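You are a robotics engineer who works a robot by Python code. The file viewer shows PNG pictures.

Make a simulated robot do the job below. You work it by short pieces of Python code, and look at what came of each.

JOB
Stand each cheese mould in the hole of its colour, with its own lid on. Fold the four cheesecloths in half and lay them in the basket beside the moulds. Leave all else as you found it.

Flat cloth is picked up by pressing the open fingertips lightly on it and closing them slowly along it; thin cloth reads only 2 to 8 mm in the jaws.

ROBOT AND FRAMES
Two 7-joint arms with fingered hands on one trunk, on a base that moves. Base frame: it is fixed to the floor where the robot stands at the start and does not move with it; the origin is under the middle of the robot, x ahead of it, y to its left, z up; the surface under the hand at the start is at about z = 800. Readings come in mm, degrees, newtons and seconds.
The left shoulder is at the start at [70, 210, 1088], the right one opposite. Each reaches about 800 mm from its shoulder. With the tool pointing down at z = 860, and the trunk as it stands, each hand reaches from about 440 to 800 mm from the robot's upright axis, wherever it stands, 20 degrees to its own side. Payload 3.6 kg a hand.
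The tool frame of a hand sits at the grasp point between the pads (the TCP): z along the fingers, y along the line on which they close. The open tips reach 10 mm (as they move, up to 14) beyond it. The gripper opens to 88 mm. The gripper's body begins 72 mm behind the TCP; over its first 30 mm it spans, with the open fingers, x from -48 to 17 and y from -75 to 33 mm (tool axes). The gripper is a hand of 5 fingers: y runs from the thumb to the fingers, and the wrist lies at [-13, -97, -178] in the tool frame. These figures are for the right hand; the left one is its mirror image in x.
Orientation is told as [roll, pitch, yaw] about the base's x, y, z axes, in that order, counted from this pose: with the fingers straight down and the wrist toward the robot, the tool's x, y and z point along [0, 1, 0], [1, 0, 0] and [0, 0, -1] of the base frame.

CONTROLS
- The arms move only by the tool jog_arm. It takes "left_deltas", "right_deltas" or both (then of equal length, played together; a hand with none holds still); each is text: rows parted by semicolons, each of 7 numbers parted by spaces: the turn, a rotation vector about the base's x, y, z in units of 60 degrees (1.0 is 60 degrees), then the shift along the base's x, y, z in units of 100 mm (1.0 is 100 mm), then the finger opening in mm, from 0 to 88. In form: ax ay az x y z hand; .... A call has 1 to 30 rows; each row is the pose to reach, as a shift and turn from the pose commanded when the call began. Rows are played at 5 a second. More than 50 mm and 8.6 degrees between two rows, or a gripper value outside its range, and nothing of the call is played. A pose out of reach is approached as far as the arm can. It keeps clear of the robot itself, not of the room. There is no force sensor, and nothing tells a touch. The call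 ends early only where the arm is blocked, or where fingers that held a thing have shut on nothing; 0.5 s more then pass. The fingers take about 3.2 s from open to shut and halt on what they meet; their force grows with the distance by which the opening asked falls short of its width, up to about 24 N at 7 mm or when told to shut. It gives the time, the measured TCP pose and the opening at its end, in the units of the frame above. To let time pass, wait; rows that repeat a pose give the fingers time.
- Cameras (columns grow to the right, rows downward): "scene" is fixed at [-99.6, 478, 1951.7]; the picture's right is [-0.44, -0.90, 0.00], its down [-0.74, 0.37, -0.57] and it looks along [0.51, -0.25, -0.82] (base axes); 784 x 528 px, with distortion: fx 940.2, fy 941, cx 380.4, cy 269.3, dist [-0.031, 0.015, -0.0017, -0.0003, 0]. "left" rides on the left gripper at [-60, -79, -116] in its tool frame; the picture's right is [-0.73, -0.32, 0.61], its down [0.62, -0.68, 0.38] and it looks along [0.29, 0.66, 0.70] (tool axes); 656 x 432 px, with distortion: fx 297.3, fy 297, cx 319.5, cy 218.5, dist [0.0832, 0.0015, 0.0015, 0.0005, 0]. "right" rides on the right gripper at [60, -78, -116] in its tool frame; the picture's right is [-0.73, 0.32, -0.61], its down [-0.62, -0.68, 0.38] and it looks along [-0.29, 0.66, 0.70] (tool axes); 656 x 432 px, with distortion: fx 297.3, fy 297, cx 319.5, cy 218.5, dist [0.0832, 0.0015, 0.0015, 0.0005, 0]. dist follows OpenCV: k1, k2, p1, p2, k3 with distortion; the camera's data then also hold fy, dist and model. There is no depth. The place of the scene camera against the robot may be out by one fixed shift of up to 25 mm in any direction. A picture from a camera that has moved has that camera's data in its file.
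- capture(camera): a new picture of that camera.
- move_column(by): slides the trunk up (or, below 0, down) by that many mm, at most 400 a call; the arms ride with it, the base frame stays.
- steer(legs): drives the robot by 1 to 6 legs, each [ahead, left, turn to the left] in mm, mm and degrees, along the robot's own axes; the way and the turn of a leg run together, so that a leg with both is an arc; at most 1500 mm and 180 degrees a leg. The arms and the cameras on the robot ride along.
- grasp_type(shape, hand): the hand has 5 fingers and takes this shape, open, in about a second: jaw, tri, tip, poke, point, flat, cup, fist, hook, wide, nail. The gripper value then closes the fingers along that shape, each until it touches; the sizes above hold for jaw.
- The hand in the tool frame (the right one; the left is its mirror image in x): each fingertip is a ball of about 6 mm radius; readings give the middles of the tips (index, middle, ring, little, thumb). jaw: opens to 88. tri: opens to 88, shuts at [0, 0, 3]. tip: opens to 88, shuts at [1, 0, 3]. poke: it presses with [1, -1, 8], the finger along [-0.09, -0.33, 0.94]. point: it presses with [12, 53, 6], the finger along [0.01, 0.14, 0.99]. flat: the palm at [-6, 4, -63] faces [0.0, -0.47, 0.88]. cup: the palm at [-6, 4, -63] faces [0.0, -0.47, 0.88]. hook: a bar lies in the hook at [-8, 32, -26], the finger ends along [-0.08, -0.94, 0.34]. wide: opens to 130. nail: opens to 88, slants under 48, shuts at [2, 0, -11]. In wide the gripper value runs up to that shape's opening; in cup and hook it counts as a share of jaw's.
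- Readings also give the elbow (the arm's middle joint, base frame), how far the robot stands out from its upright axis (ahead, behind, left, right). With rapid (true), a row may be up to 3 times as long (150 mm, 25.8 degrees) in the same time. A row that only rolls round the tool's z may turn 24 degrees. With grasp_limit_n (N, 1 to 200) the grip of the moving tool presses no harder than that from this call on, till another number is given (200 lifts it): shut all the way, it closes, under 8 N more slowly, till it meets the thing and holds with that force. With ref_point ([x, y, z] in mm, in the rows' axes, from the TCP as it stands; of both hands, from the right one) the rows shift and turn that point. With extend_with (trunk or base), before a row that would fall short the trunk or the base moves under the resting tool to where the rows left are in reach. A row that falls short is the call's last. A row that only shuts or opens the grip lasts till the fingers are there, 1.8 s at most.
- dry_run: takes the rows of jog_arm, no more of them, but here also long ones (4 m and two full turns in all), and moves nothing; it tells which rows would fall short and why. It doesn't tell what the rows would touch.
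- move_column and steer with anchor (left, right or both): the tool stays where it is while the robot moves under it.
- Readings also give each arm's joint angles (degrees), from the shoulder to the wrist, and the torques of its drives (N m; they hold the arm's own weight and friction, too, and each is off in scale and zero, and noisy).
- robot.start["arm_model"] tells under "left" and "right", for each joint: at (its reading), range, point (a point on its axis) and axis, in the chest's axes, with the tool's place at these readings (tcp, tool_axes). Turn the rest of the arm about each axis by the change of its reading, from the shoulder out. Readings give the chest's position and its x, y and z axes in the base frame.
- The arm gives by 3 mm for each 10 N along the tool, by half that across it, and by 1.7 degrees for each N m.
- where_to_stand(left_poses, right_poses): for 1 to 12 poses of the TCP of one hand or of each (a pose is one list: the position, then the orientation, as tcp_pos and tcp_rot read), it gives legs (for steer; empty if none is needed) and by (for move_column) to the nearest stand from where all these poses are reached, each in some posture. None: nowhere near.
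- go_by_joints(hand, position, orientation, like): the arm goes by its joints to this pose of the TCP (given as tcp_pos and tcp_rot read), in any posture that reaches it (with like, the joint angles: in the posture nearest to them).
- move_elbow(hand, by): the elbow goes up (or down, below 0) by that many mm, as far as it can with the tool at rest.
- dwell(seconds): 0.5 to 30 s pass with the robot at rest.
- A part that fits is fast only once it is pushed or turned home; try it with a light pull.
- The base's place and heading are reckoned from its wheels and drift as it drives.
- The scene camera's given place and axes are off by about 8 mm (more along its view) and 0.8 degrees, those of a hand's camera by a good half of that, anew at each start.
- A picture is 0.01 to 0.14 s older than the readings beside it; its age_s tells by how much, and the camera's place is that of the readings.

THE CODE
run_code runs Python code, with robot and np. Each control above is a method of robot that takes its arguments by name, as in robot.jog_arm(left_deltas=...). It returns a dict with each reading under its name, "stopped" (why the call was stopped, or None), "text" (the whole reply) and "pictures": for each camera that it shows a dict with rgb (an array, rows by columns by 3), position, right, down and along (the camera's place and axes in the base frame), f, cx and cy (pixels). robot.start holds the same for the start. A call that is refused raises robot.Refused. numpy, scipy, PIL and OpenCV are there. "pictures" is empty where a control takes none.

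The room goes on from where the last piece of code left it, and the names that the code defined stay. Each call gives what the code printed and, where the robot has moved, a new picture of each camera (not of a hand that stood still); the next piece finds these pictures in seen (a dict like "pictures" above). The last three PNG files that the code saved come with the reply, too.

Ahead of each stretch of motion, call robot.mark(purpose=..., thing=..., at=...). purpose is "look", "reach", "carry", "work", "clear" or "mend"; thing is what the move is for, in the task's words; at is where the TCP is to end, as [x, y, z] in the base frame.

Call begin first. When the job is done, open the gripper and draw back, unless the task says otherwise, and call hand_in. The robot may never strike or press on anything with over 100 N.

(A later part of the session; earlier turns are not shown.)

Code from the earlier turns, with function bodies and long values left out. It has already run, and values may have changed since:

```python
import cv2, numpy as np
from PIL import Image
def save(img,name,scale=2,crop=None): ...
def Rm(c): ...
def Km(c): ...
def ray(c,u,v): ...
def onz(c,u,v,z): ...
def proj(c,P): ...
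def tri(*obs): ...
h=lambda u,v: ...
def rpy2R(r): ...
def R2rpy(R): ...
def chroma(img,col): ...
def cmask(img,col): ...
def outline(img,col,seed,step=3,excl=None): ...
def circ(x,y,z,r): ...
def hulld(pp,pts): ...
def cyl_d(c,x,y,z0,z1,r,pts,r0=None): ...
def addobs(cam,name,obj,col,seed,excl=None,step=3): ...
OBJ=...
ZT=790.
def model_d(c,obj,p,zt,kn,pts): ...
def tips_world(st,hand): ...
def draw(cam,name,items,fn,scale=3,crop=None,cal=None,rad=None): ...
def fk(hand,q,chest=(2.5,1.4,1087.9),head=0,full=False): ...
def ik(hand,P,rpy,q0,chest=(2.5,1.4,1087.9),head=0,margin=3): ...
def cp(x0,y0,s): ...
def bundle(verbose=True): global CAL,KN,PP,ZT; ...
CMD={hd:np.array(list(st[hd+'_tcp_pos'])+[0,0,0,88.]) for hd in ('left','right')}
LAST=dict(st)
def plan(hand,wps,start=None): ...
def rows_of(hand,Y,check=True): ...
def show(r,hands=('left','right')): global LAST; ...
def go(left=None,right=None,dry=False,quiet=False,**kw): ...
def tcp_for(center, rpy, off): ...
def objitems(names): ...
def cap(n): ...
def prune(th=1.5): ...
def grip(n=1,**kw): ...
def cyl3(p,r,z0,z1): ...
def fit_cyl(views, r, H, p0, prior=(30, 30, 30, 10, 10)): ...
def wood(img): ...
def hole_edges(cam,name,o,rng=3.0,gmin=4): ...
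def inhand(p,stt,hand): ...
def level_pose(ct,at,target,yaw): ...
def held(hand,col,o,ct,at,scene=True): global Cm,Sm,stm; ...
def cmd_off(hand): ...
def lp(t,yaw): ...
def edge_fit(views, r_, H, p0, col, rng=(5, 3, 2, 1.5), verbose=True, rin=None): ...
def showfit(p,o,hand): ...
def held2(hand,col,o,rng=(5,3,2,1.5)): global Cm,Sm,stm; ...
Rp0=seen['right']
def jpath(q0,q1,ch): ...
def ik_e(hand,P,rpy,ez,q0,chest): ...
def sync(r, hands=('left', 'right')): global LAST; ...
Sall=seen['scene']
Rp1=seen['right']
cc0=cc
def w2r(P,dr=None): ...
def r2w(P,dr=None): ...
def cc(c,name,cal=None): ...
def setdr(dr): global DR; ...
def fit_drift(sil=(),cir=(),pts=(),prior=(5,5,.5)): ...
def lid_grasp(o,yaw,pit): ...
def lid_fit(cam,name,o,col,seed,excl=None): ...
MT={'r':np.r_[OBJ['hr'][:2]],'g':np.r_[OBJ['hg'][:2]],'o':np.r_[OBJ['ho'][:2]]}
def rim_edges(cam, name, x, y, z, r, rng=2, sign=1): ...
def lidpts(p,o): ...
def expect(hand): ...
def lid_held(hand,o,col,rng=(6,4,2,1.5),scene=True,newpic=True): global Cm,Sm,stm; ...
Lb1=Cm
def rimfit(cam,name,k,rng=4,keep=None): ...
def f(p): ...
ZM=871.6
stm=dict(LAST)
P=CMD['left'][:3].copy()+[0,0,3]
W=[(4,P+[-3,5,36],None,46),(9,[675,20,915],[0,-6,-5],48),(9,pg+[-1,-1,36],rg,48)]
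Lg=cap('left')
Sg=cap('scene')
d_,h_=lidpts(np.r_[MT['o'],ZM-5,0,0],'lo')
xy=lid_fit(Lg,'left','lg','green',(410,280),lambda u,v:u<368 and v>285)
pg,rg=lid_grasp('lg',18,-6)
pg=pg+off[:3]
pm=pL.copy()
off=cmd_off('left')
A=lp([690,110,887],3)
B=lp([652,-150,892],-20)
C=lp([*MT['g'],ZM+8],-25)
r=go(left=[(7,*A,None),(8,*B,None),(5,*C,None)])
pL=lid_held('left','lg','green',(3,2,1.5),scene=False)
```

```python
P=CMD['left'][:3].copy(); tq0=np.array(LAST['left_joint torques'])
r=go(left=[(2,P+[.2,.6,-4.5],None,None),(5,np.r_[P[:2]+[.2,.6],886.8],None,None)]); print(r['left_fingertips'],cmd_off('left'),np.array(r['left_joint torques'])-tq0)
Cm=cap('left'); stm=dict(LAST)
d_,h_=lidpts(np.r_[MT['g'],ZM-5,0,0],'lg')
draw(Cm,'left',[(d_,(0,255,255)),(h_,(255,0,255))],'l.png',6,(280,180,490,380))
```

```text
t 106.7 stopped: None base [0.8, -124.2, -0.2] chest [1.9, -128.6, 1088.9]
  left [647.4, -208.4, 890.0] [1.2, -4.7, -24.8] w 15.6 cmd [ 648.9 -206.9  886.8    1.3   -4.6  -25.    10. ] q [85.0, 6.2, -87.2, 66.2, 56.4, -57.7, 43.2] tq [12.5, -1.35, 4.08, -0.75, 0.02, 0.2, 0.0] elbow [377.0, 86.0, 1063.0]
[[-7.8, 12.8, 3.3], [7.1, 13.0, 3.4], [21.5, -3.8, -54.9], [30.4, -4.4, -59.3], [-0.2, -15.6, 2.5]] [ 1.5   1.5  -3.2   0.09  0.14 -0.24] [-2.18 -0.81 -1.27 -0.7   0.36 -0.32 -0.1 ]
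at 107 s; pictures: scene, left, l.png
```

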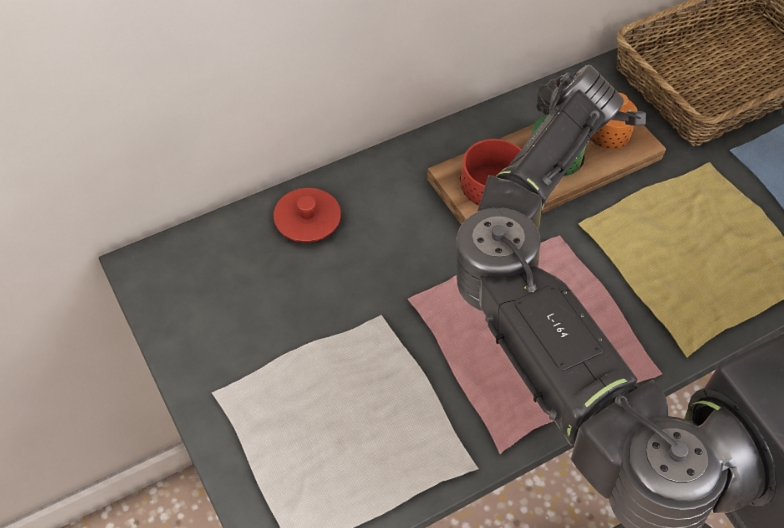

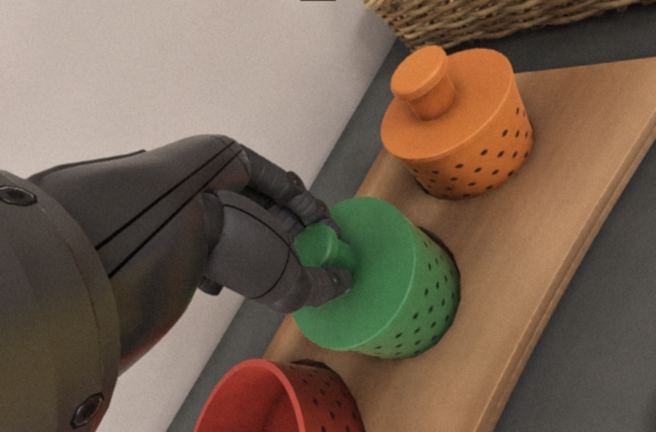

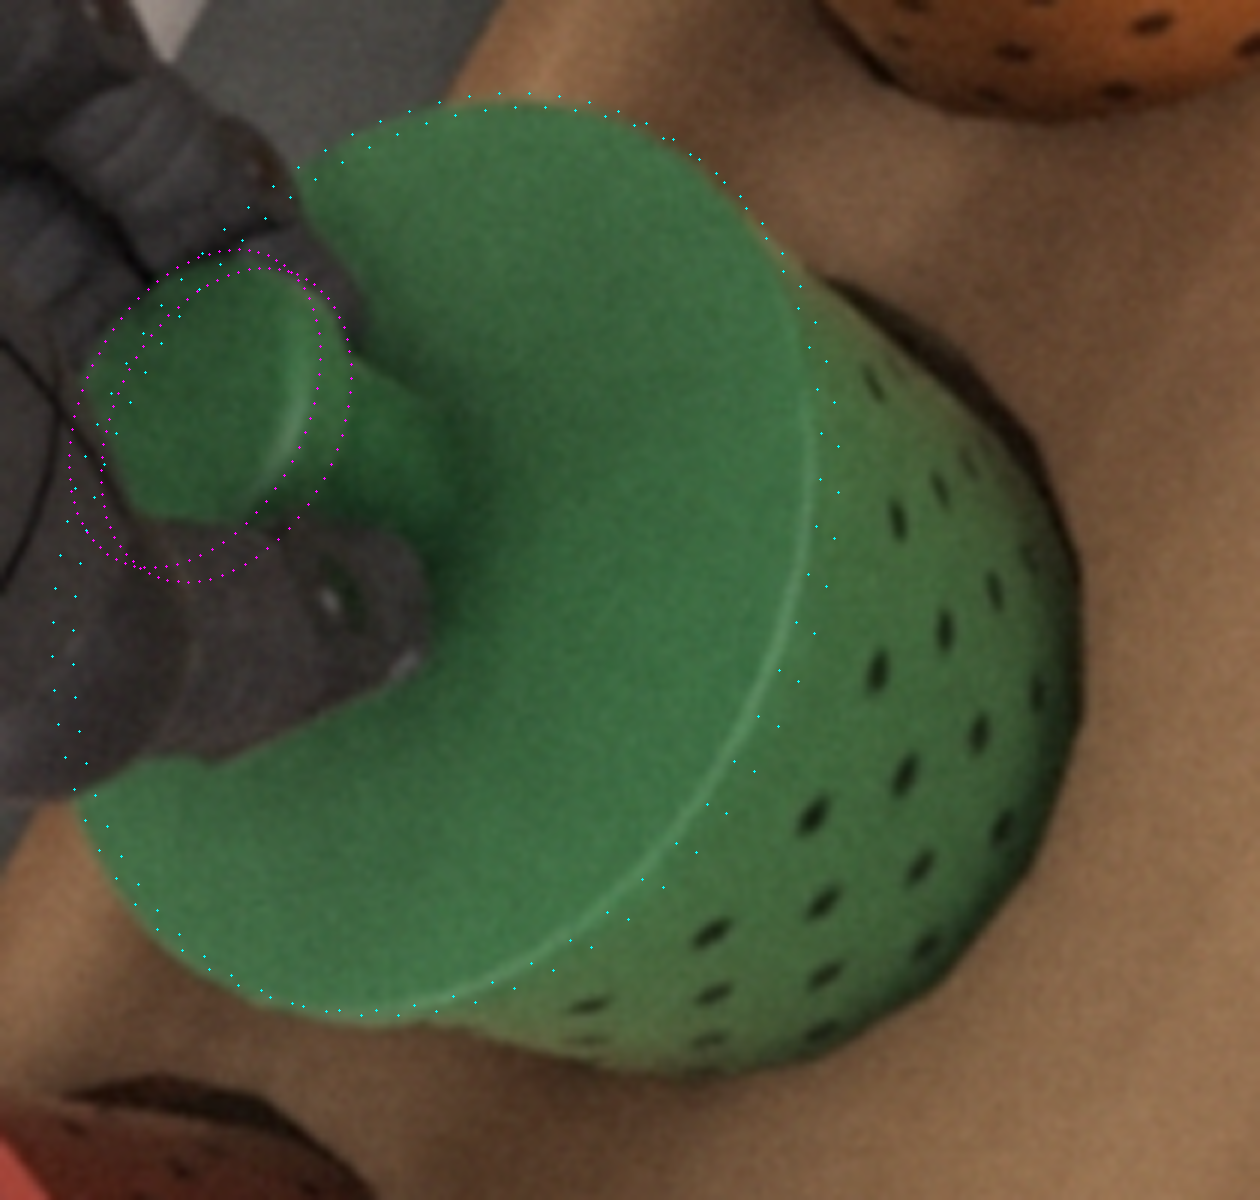

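```python
P=CMD['left'][:3].copy()+[0,0,2.5]
robot.mark(purpose='clear',thing='green lid',at=[float(P[0]-3),float(P[1]+5),925.])
r=go(left=[(2,P,None,26),(3,P,None,44)],quiet=True)
pg,rg=lid_grasp('lr',8,-4)
W=[(4,P+[-2,5,36],None,46),(7,[685,10,912],[0,-4,-8],48),(7,pg+[0,0,36],rg,48)]
robot.mark(purpose='reach',thing='red lid',at=[float(v) for v in pg])
r=go(left=W)
Lg=cap('left'); Sg=cap('scene')
draw(Lg,'left',objitems(['lr']),'l.png',4,(200,100,500,400))
it=[]
for k in 'go': d_,h_=lidpts(np.r_[MT[k],ZM-5,0,0],'l'+k); it+=[(d_,(0,255,255)),(h_,(255,0,255))]
draw(Sg,'scene',it,'s.png',8,(500,70,680,200))
xy=lid_fit(Lg,'left','lr','red',(410,280),lambda u,v:u<368 and v>270)
```

```text
t 113.5 stopped: None base [0.8, -124.2, -0.2] chest [2.4, -127.5, 1085.6]
  left [719.6, 183.0, 864.1] [0.1, -3.9, 7.9] w 46.9 cmd [720.8 184.5 863.1   0.   -4.    8.   48. ] q [82.3, 39.4, -85.0, 59.6, 61.4, -52.0, 36.9] tq [14.77, -0.28, 4.88, -0.67, -0.19, 0.48, 0.06] elbow [325.0, 254.0, 1054.0]
lr [721.85 184.34] model [721.05 184.53] 161 161
at 113 s; pictures: scene, left, l.png, s.png
```

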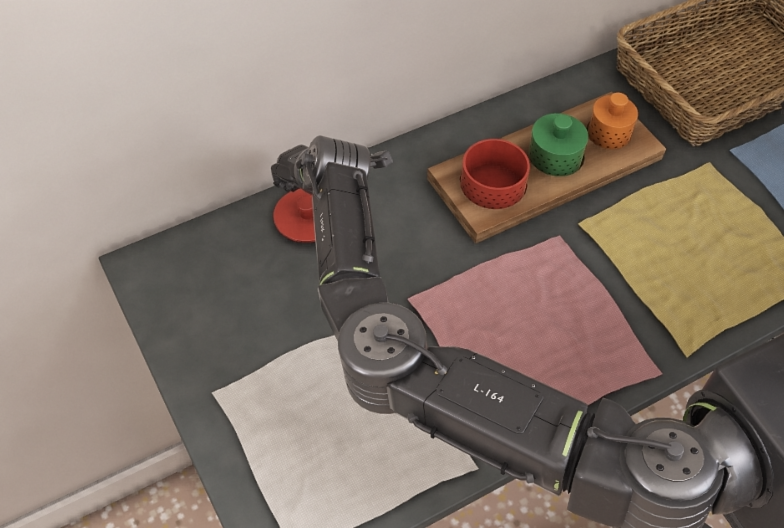

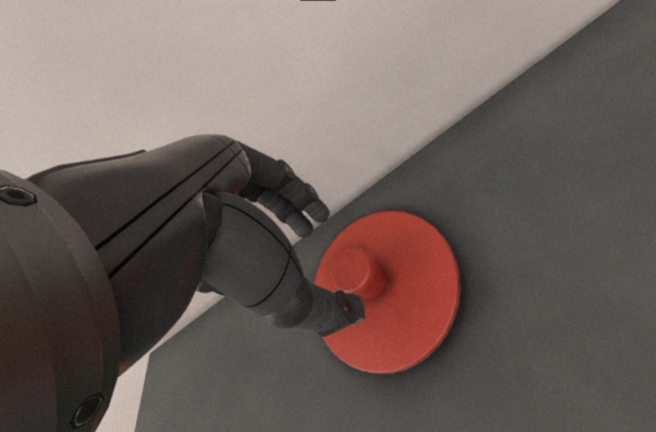

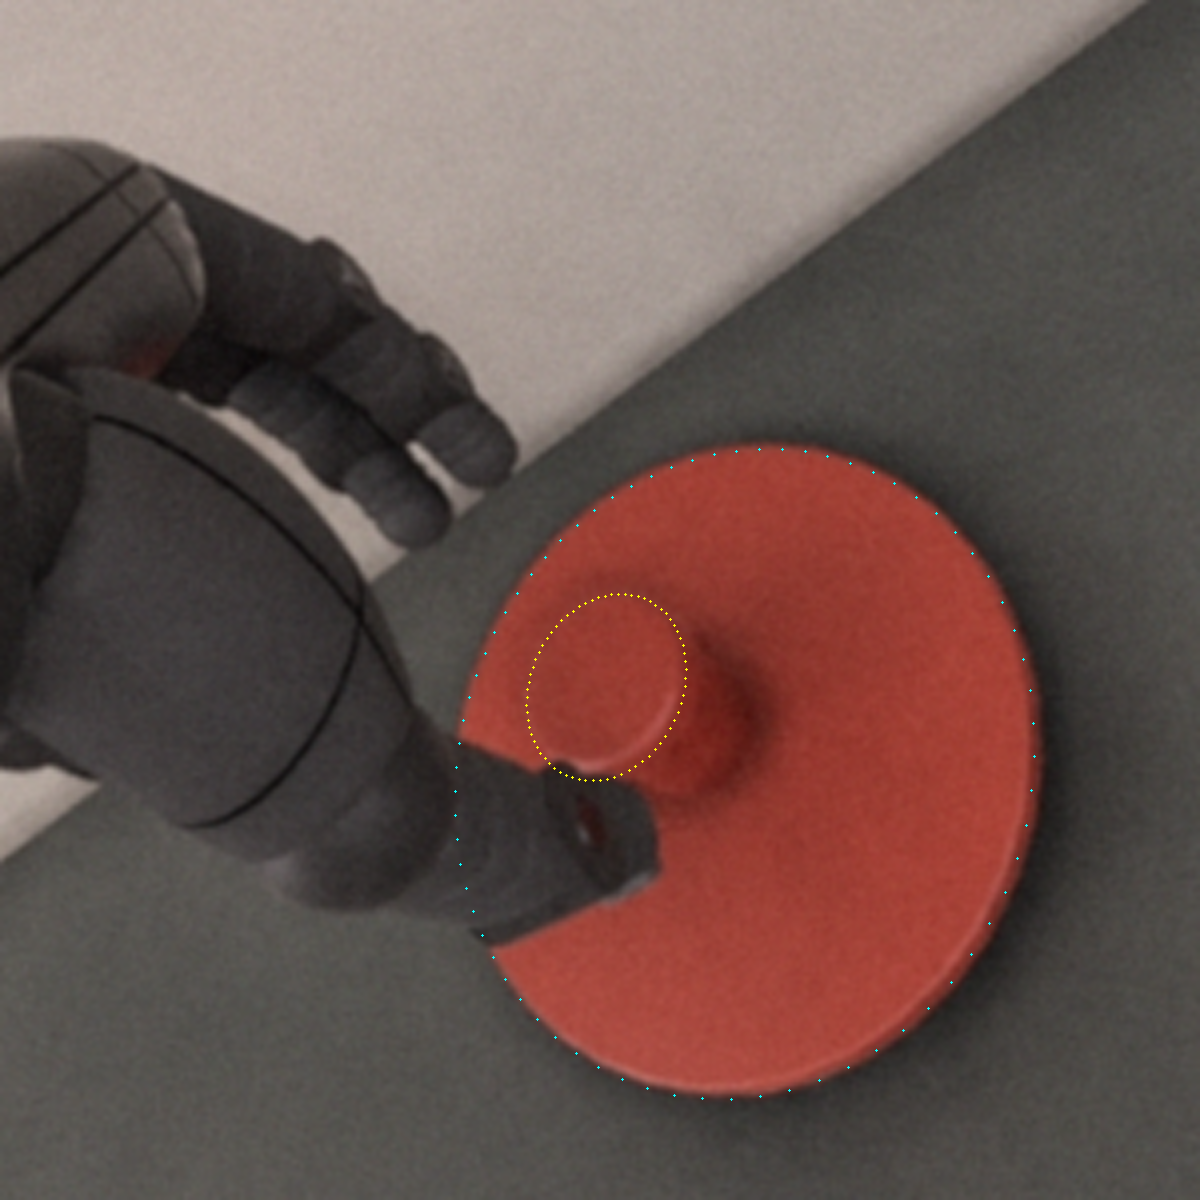

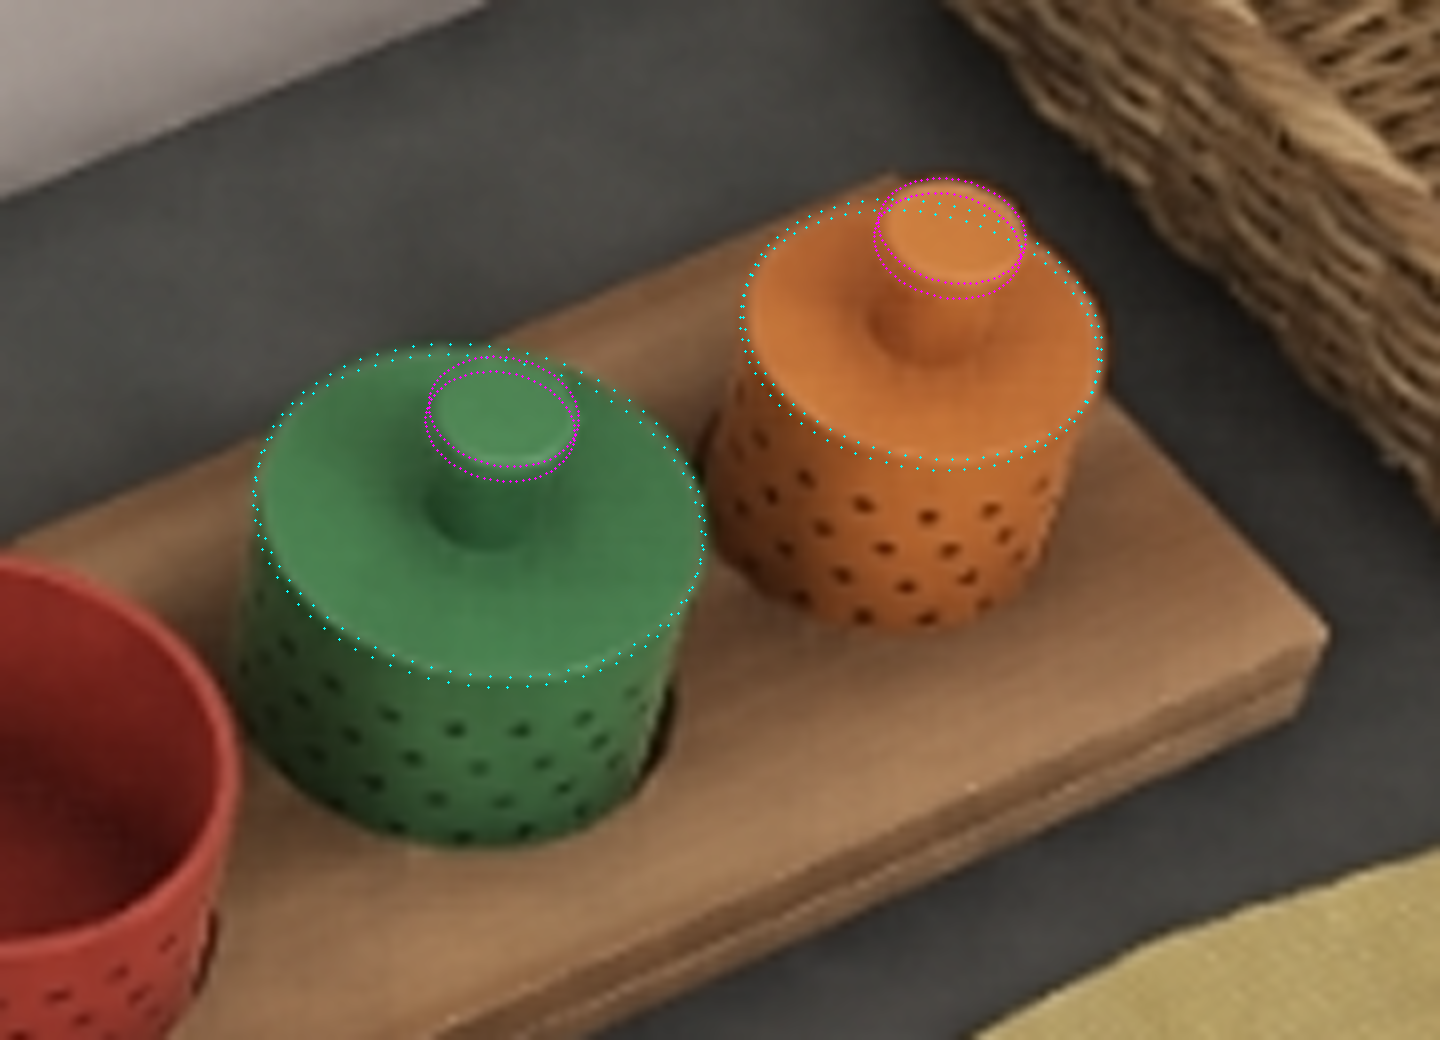

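```python
OBJ['lr'][:2]=xy; off=cmd_off('left')
pg,rg=lid_grasp('lr',8,-4); pg=pg+off[:3]
r=go(left=[(5,pg,None,44)],quiet=True)
r=grip(left=10,grasp_limit_n=12); print(r['left_fingertips'])
assert 10.5<r['left_width']<24
ct,at=inhand(np.r_[xy,ZT,0,0],LAST,'left'); off=cmd_off('left')
MT['r']=MT['r']+[0.2,0.9]
robot.mark(purpose='carry',thing='red lid',at=[float(MT['r'][0]),float(MT['r'][1]),891.])
B=lp([665,0,893],-9); C=lp([*MT['r'],ZM+9],-16)
r=go(left=[(4,pg+[-4,-10,42],None,None),(6,*B,None),(6,*C,None)]); print(r['left_fingertips'])
pL=lid_held('left','lr','red',(5,3,2,1.5),scene=True); print(MT['r'])
```

```text
t 116.4 stopped: None base [0.8, -124.2, -0.2] chest [2.6, -127.4, 1085.6]
  left [721.5, 184.3, 826.9] [0.1, -4.0, 7.9] w 16.3 cmd [722.9 185.8 826.2   0.   -4.    8.   10. ] q [78.5, 37.9, -84.9, 56.4, 59.9, -47.9, 37.0] tq [14.93, 0.56, 4.88, -0.38, -0.2, 0.57, 0.07] elbow [326.0, 247.0, 1036.0]
[[-8.4, 12.5, 2.6], [8.6, 13.1, 3.3], [19.3, -5.5, -50.4], [30.5, -6.8, -57.4], [-0.2, -14.7, 1.7]]
t 120.9 stopped: None base [0.8, -124.2, -0.2] chest [2.5, -128.2, 1085.9]
  left [639.4, -90.9, 905.7] [0.0, -3.8, -15.7] w 16.0 cmd [641.1 -89.7 904.3  -0.   -4.  -15.9  10. ] q [86.6, 25.2, -86.3, 84.1, 56.4, -63.1, 50.2] tq [14.16, -0.15, 6.33, -0.76, -0.27, 0.55, 0.04] elbow [360.0, 186.0, 1071.0]
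[[-7.3, 12.2, 3.0], [8.6, 13.1, 3.3], [20.9, -3.7, -54.6], [31.2, -4.1, -58.8], [1.0, -15.0, 1.5]]
expected [639.64 -91.02 881.24  -0.04   0.22] 
lid fit [639.82 -89.79 881.53   0.72  -0.3 ] inliers 140 165 [137, 23]
[640.01 -91.27]
at 121 s; pictures: scene, left, l.png, s.png
```

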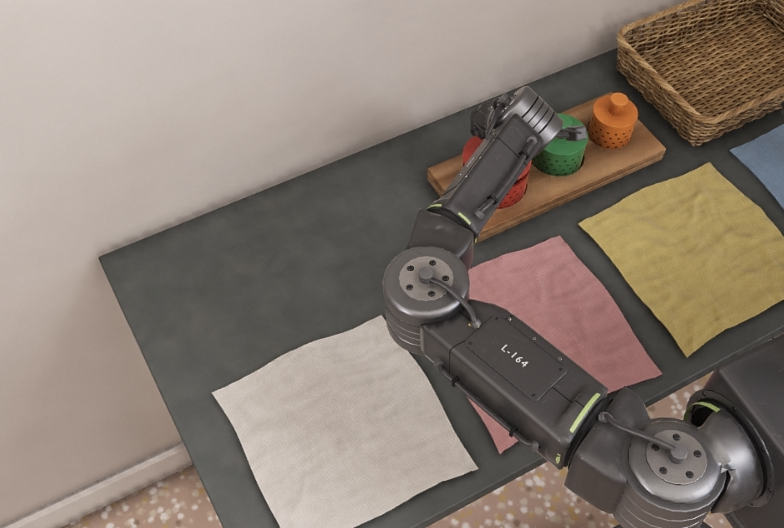

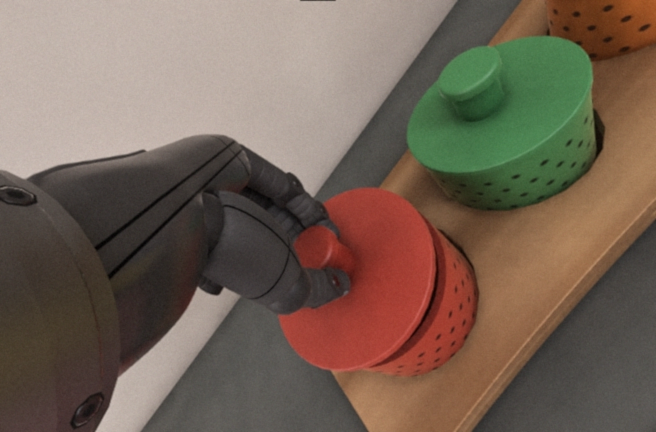

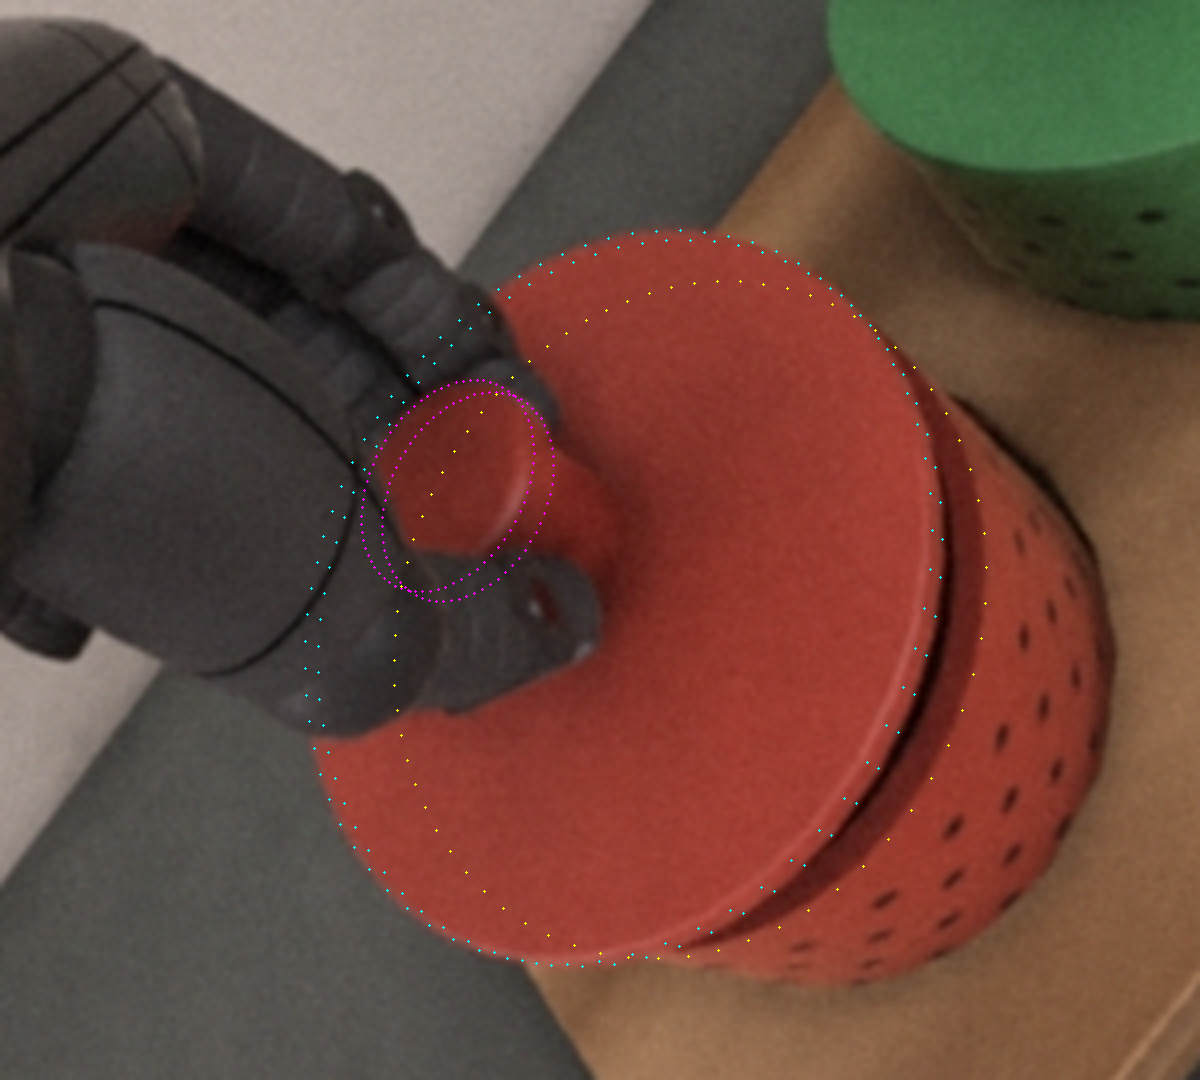

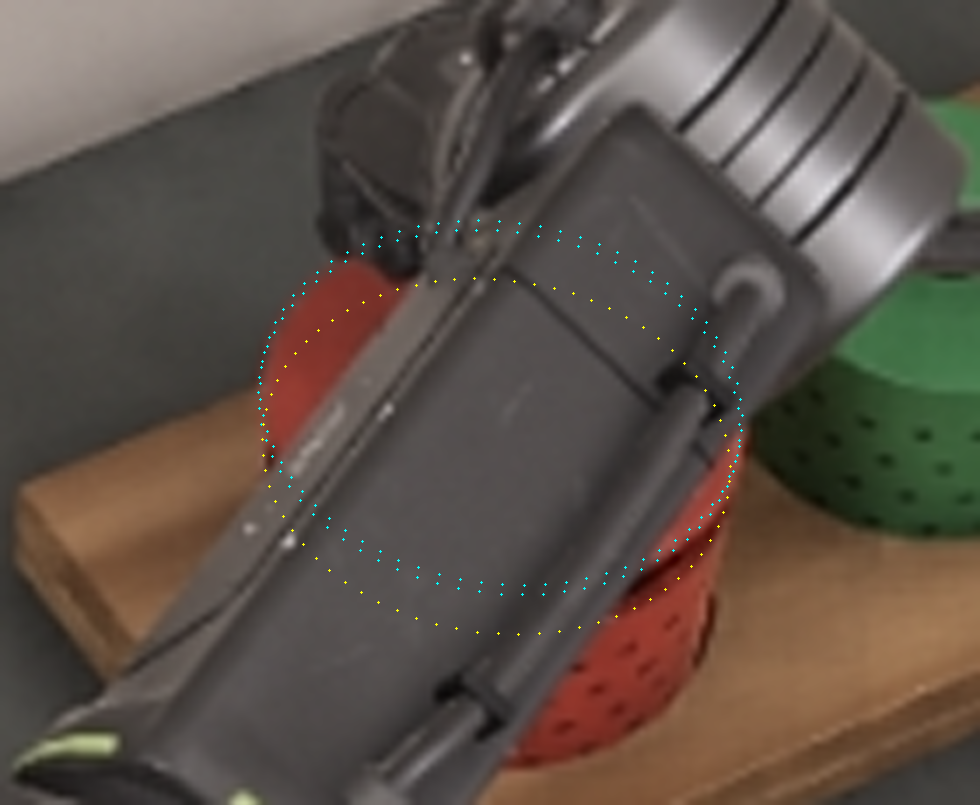

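```python
P=CMD['left'][:3].copy(); tq0=np.array(LAST['left_joint torques'])
r=go(left=[(2,P+[.7,-.9,-5.5],None,None),(5,np.r_[P[:2]+[.7,-.9],886.8],None,None)]); print(r['left_fingertips'],cmd_off('left'),np.array(r['left_joint torques'])-tq0)
Cm=cap('left'); stm=dict(LAST)
d_,h_=lidpts(np.r_[MT['r'],ZM-5,0,0],'lr')
draw(Cm,'left',[(d_,(0,255,255)),(h_,(255,0,255))],'l.png',5,(260,170,500,400))
```

```text
t 122.4 stopped: None base [0.8, -124.2, -0.2] chest [1.8, -128.2, 1086.0]
  left [640.2, -92.1, 890.1] [0.0, -3.9, -15.6] w 16.0 cmd [641.8 -90.6 886.8  -0.   -4.  -15.9  10. ] q [84.9, 24.8, -86.8, 83.4, 54.8, -61.7, 50.8] tq [11.7, -0.95, 4.38, -0.76, -0.09, 0.19, 0.05] elbow [360.0, 184.0, 1062.0]
[[-7.3, 12.2, 3.0], [8.6, 13.1, 3.3], [20.9, -3.7, -54.6], [31.2, -4.1, -58.8], [1.0, -15.0, 1.5]] [ 1.56  1.55 -3.3  -0.   -0.1  -0.3 ] [-2.46 -0.8  -1.95  0.    0.18 -0.36  0.01]
at 122 s; pictures: scene, left, l.png
```

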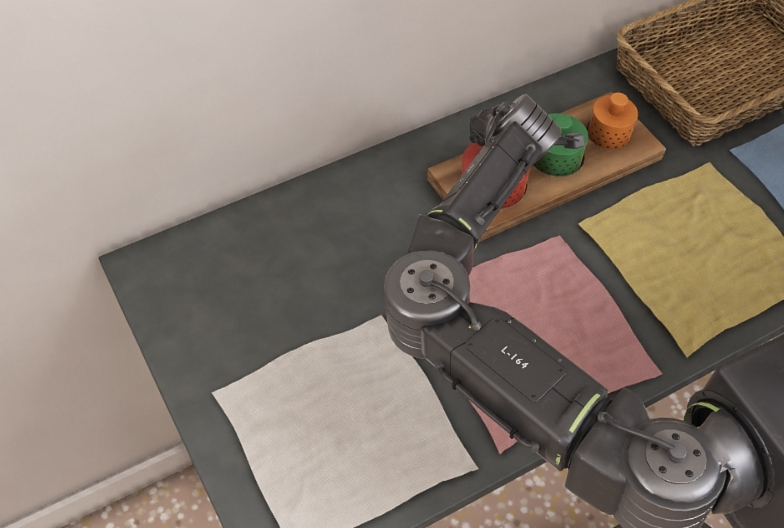

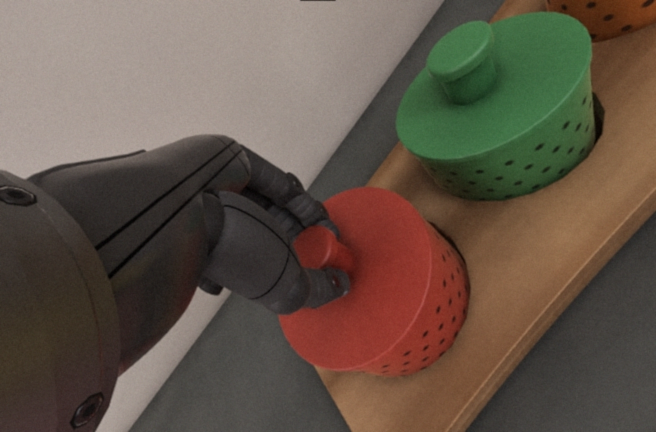

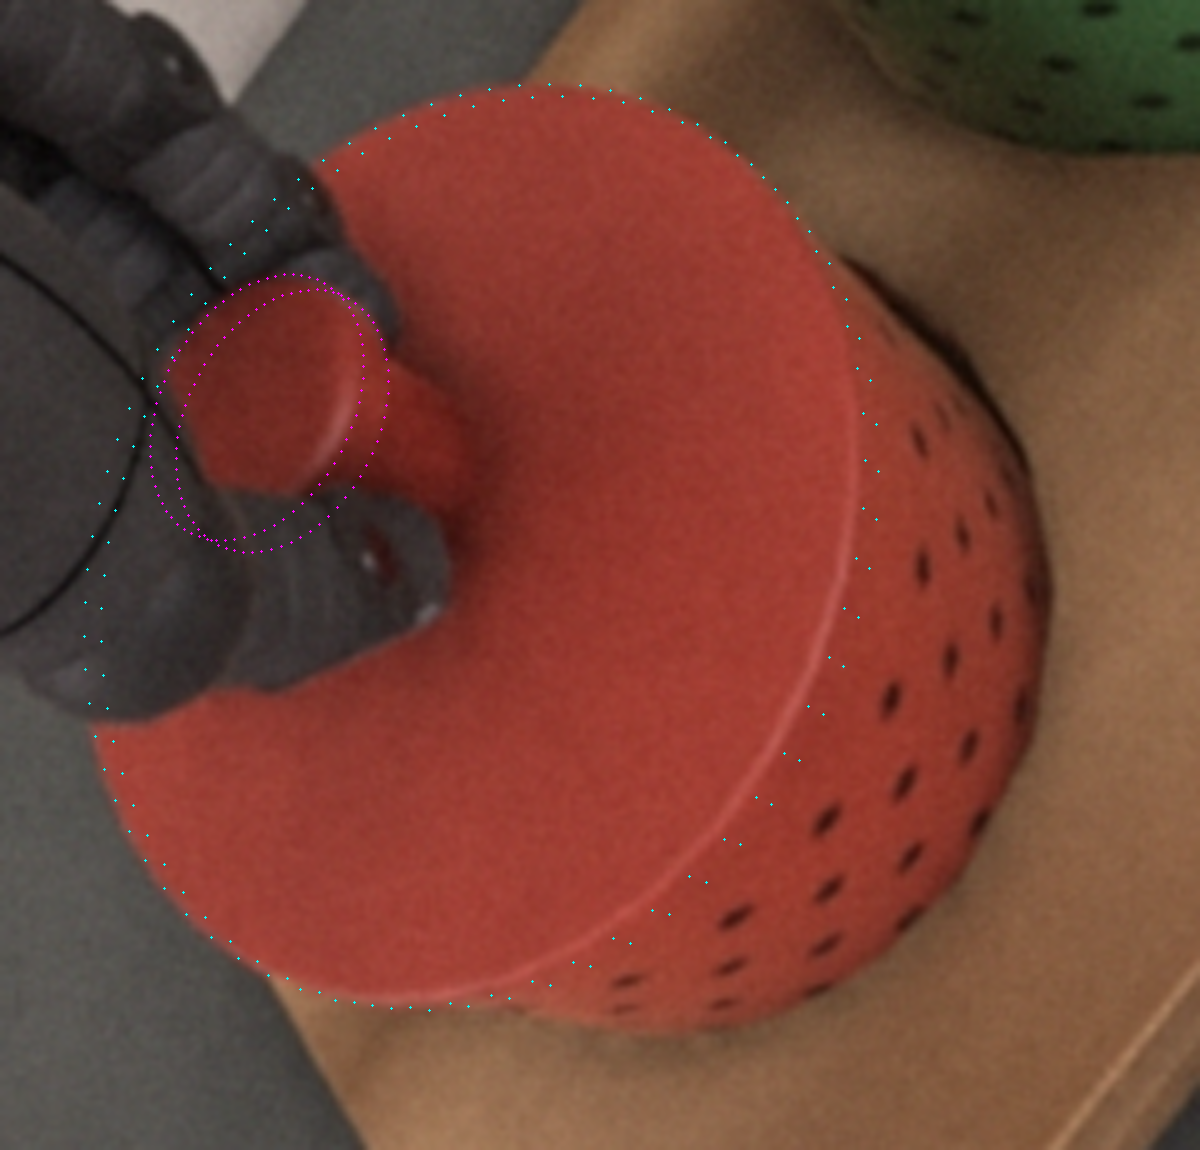

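```python
Snow=cap('scene')
def topview(cam,name,z,xr=(180,860),yr=(-850,520),res=1.0,grid=50,raw=False):
    xs=np.arange(xr[1],xr[0],-res); ys=np.arange(yr[1],yr[0],-res); X,Y=np.meshgrid(xs,ys,indexing='ij')
    c=cc0(cam,name) if raw else cc(cam,name); P=np.stack([X.ravel(),Y.ravel(),np.full(X.size,z)],1); q=proj(c,P); dep=(P-c['position'])@c['along']
    qq=(P-c['position'])@Rm(c).T; bad=(dep<20)|(np.hypot(qq[:,0],qq[:,1])/np.maximum(dep,1e-6)>1.5); q[bad]=-10
    im=cv2.remap(cam['rgb'],q[:,0].reshape(X.shape).astype(np.float32),q[:,1].reshape(X.shape).astype(np.float32),cv2.INTER_CUBIC)
    if grid:
        ov=im.copy()
        for x in range(int(np.ceil(xr[0]/grid))*grid,xr[1],grid):
            i=int((xr[1]-x)/res); cv2.line(ov,(0,i),(im.shape[1],i),(0,255,255),1)
        for y in range(int(np.ceil(yr[0]/grid))*grid,yr[1],grid):
            j=int((yr[1]-y)/res); cv2.line(ov,(j,0),(j,im.shape[0]),(0,255,255),1)
        im=cv2.addWeighted(im,.75,ov,.25,0)
        for x in range(int(np.ceil(xr[0]/grid))*grid,xr[1],grid): cv2.putText(im,str(x),(2,int((xr[1]-x)/res)-2),0,.4,(0,255,255),1)
        for y in range(int(np.ceil(yr[0]/grid))*grid,yr[1],grid): cv2.putText(im,str(y),(int((yr[1]-y)/res)+2,12),0,.4,(0,255,255),1)
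    return im
Sfree=None
Image.fromarray(topview(Sall,'scene',ZT+1.5,res=.9)).save('s.png')
Image.fromarray(np.hstack([topview(Rp1,'right',ZT+1.5,(220,860),(-850,-250),.8),topview(Rp0,'right',ZT+1.5,(220,860),(-850,-250),.8,raw=True)])).save('r.png')
save(Rp1['rgb'],'l.png',4,(220,40,500,360))
```

```text
at 122 s; pictures: s.png, r.png, l.png
```

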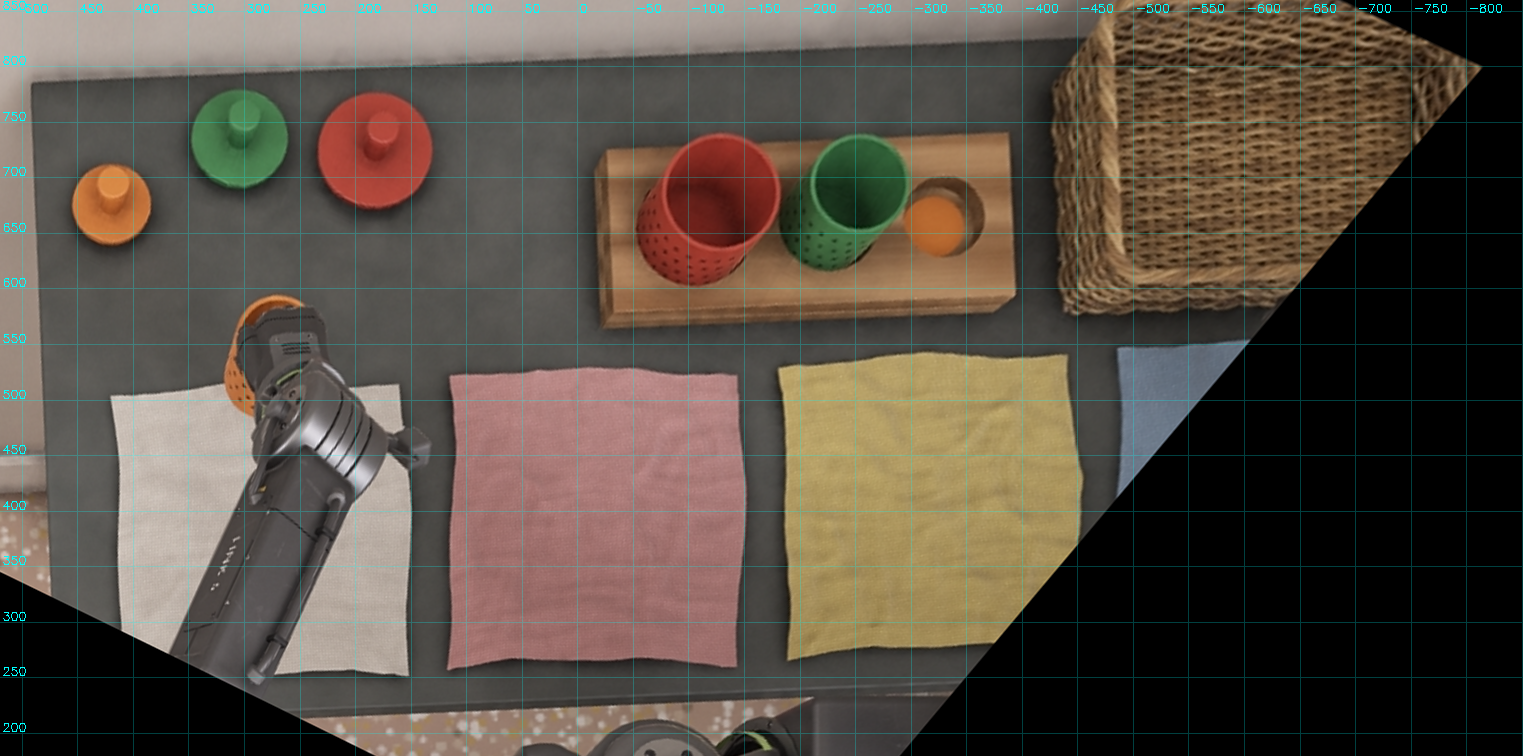

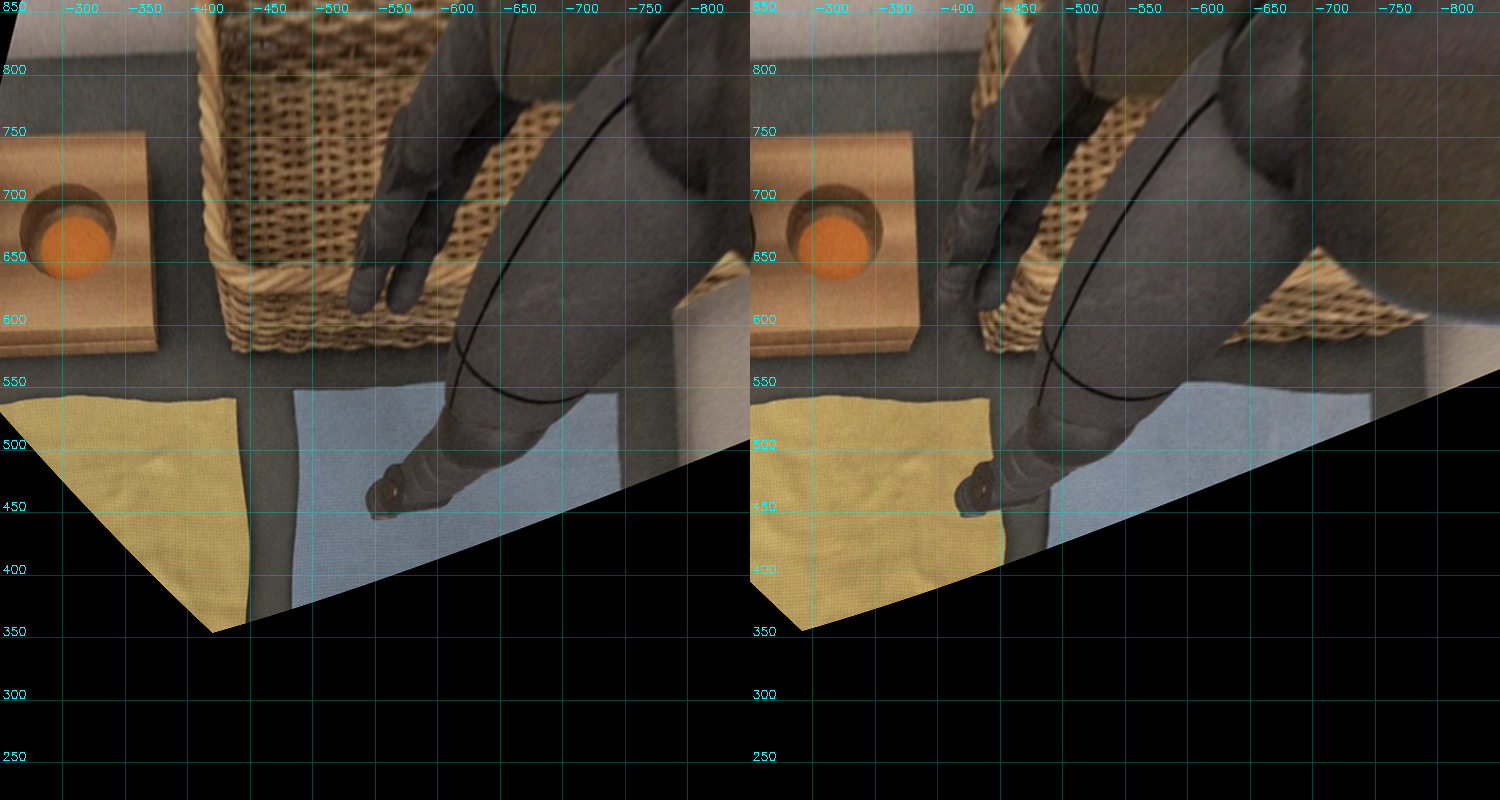

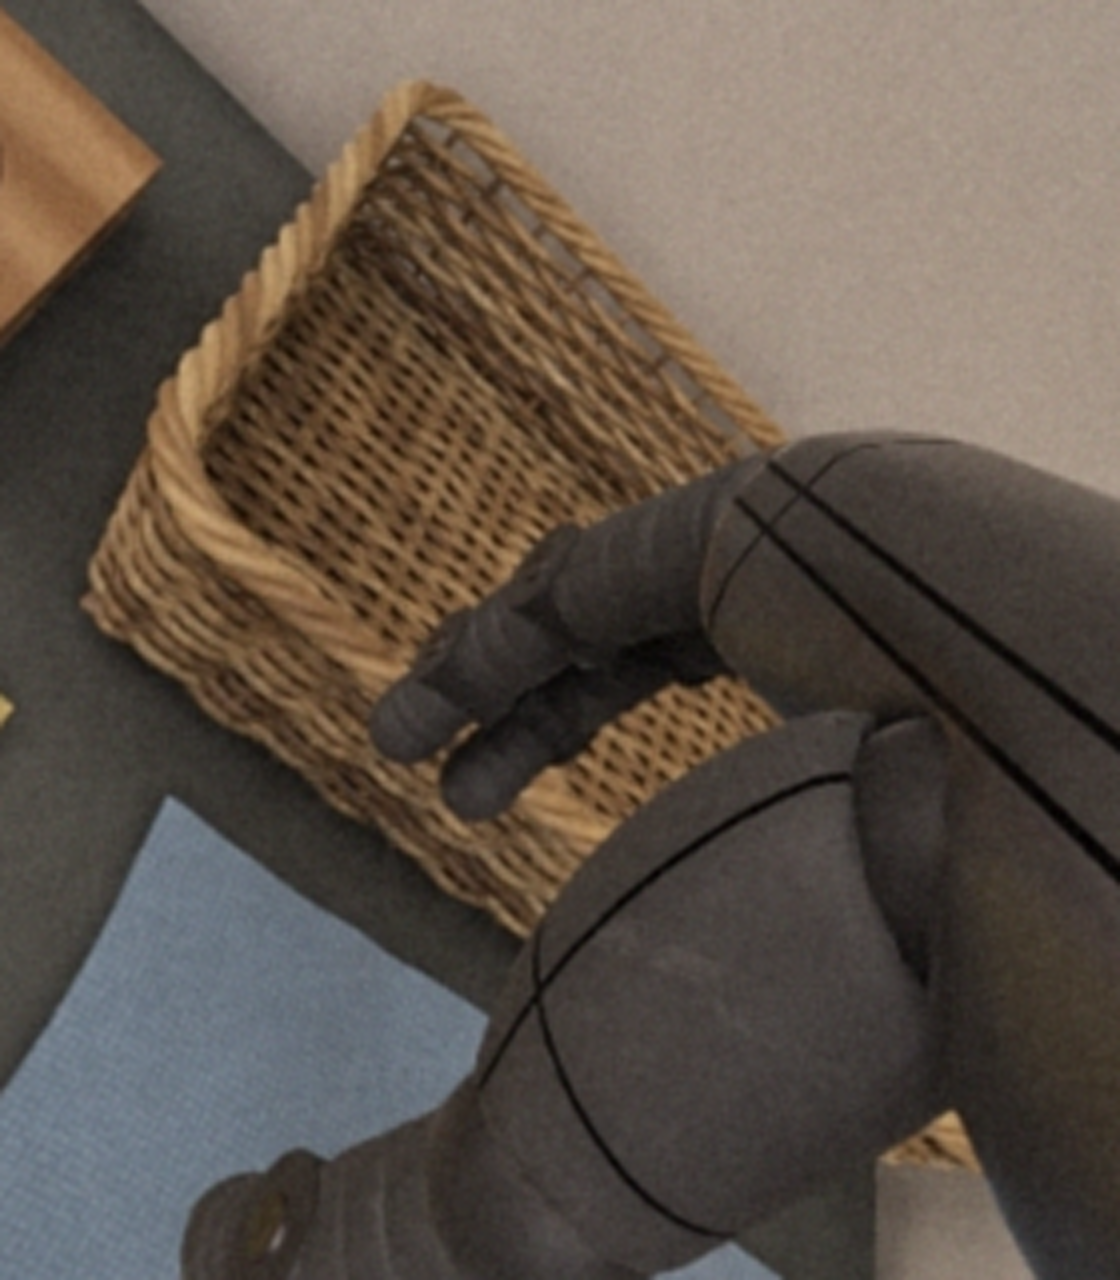

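```python
a=cp(540,0,5); b=cp(220,40,4); cs=cc(Sall,'scene'); cr=cc(Rp1,'right')
print('near left rim',tri((cs,*a(840,598)),(cr,*b(178,440))))
print('far left rim',tri((cs,*a(405,172)),(cr,*b(425,97)),(cc(Lb1,'left'),303,133)))
Image.fromarray(np.hstack([topview(Sall,'scene',862,(520,880),(-830,-370),.6),topview(Rp1,'right',862,(520,880),(-830,-370),.6)])).save('r.png')
Image.fromarray(np.hstack([topview(Sall,'scene',808,(520,880),(-830,-370),.6),topview(Lb1,'left',862,(520,880),(-830,-370),.6)])).save('l.png')
```

```text
near left rim (array([ 565.9, -425.3,  887.2]), [1.9, 1.9])
far left rim (array([ 790. , -419.3,  874.2]), [3.4, 1.0, 2.4])
at 122 s; pictures: r.png, l.png
```

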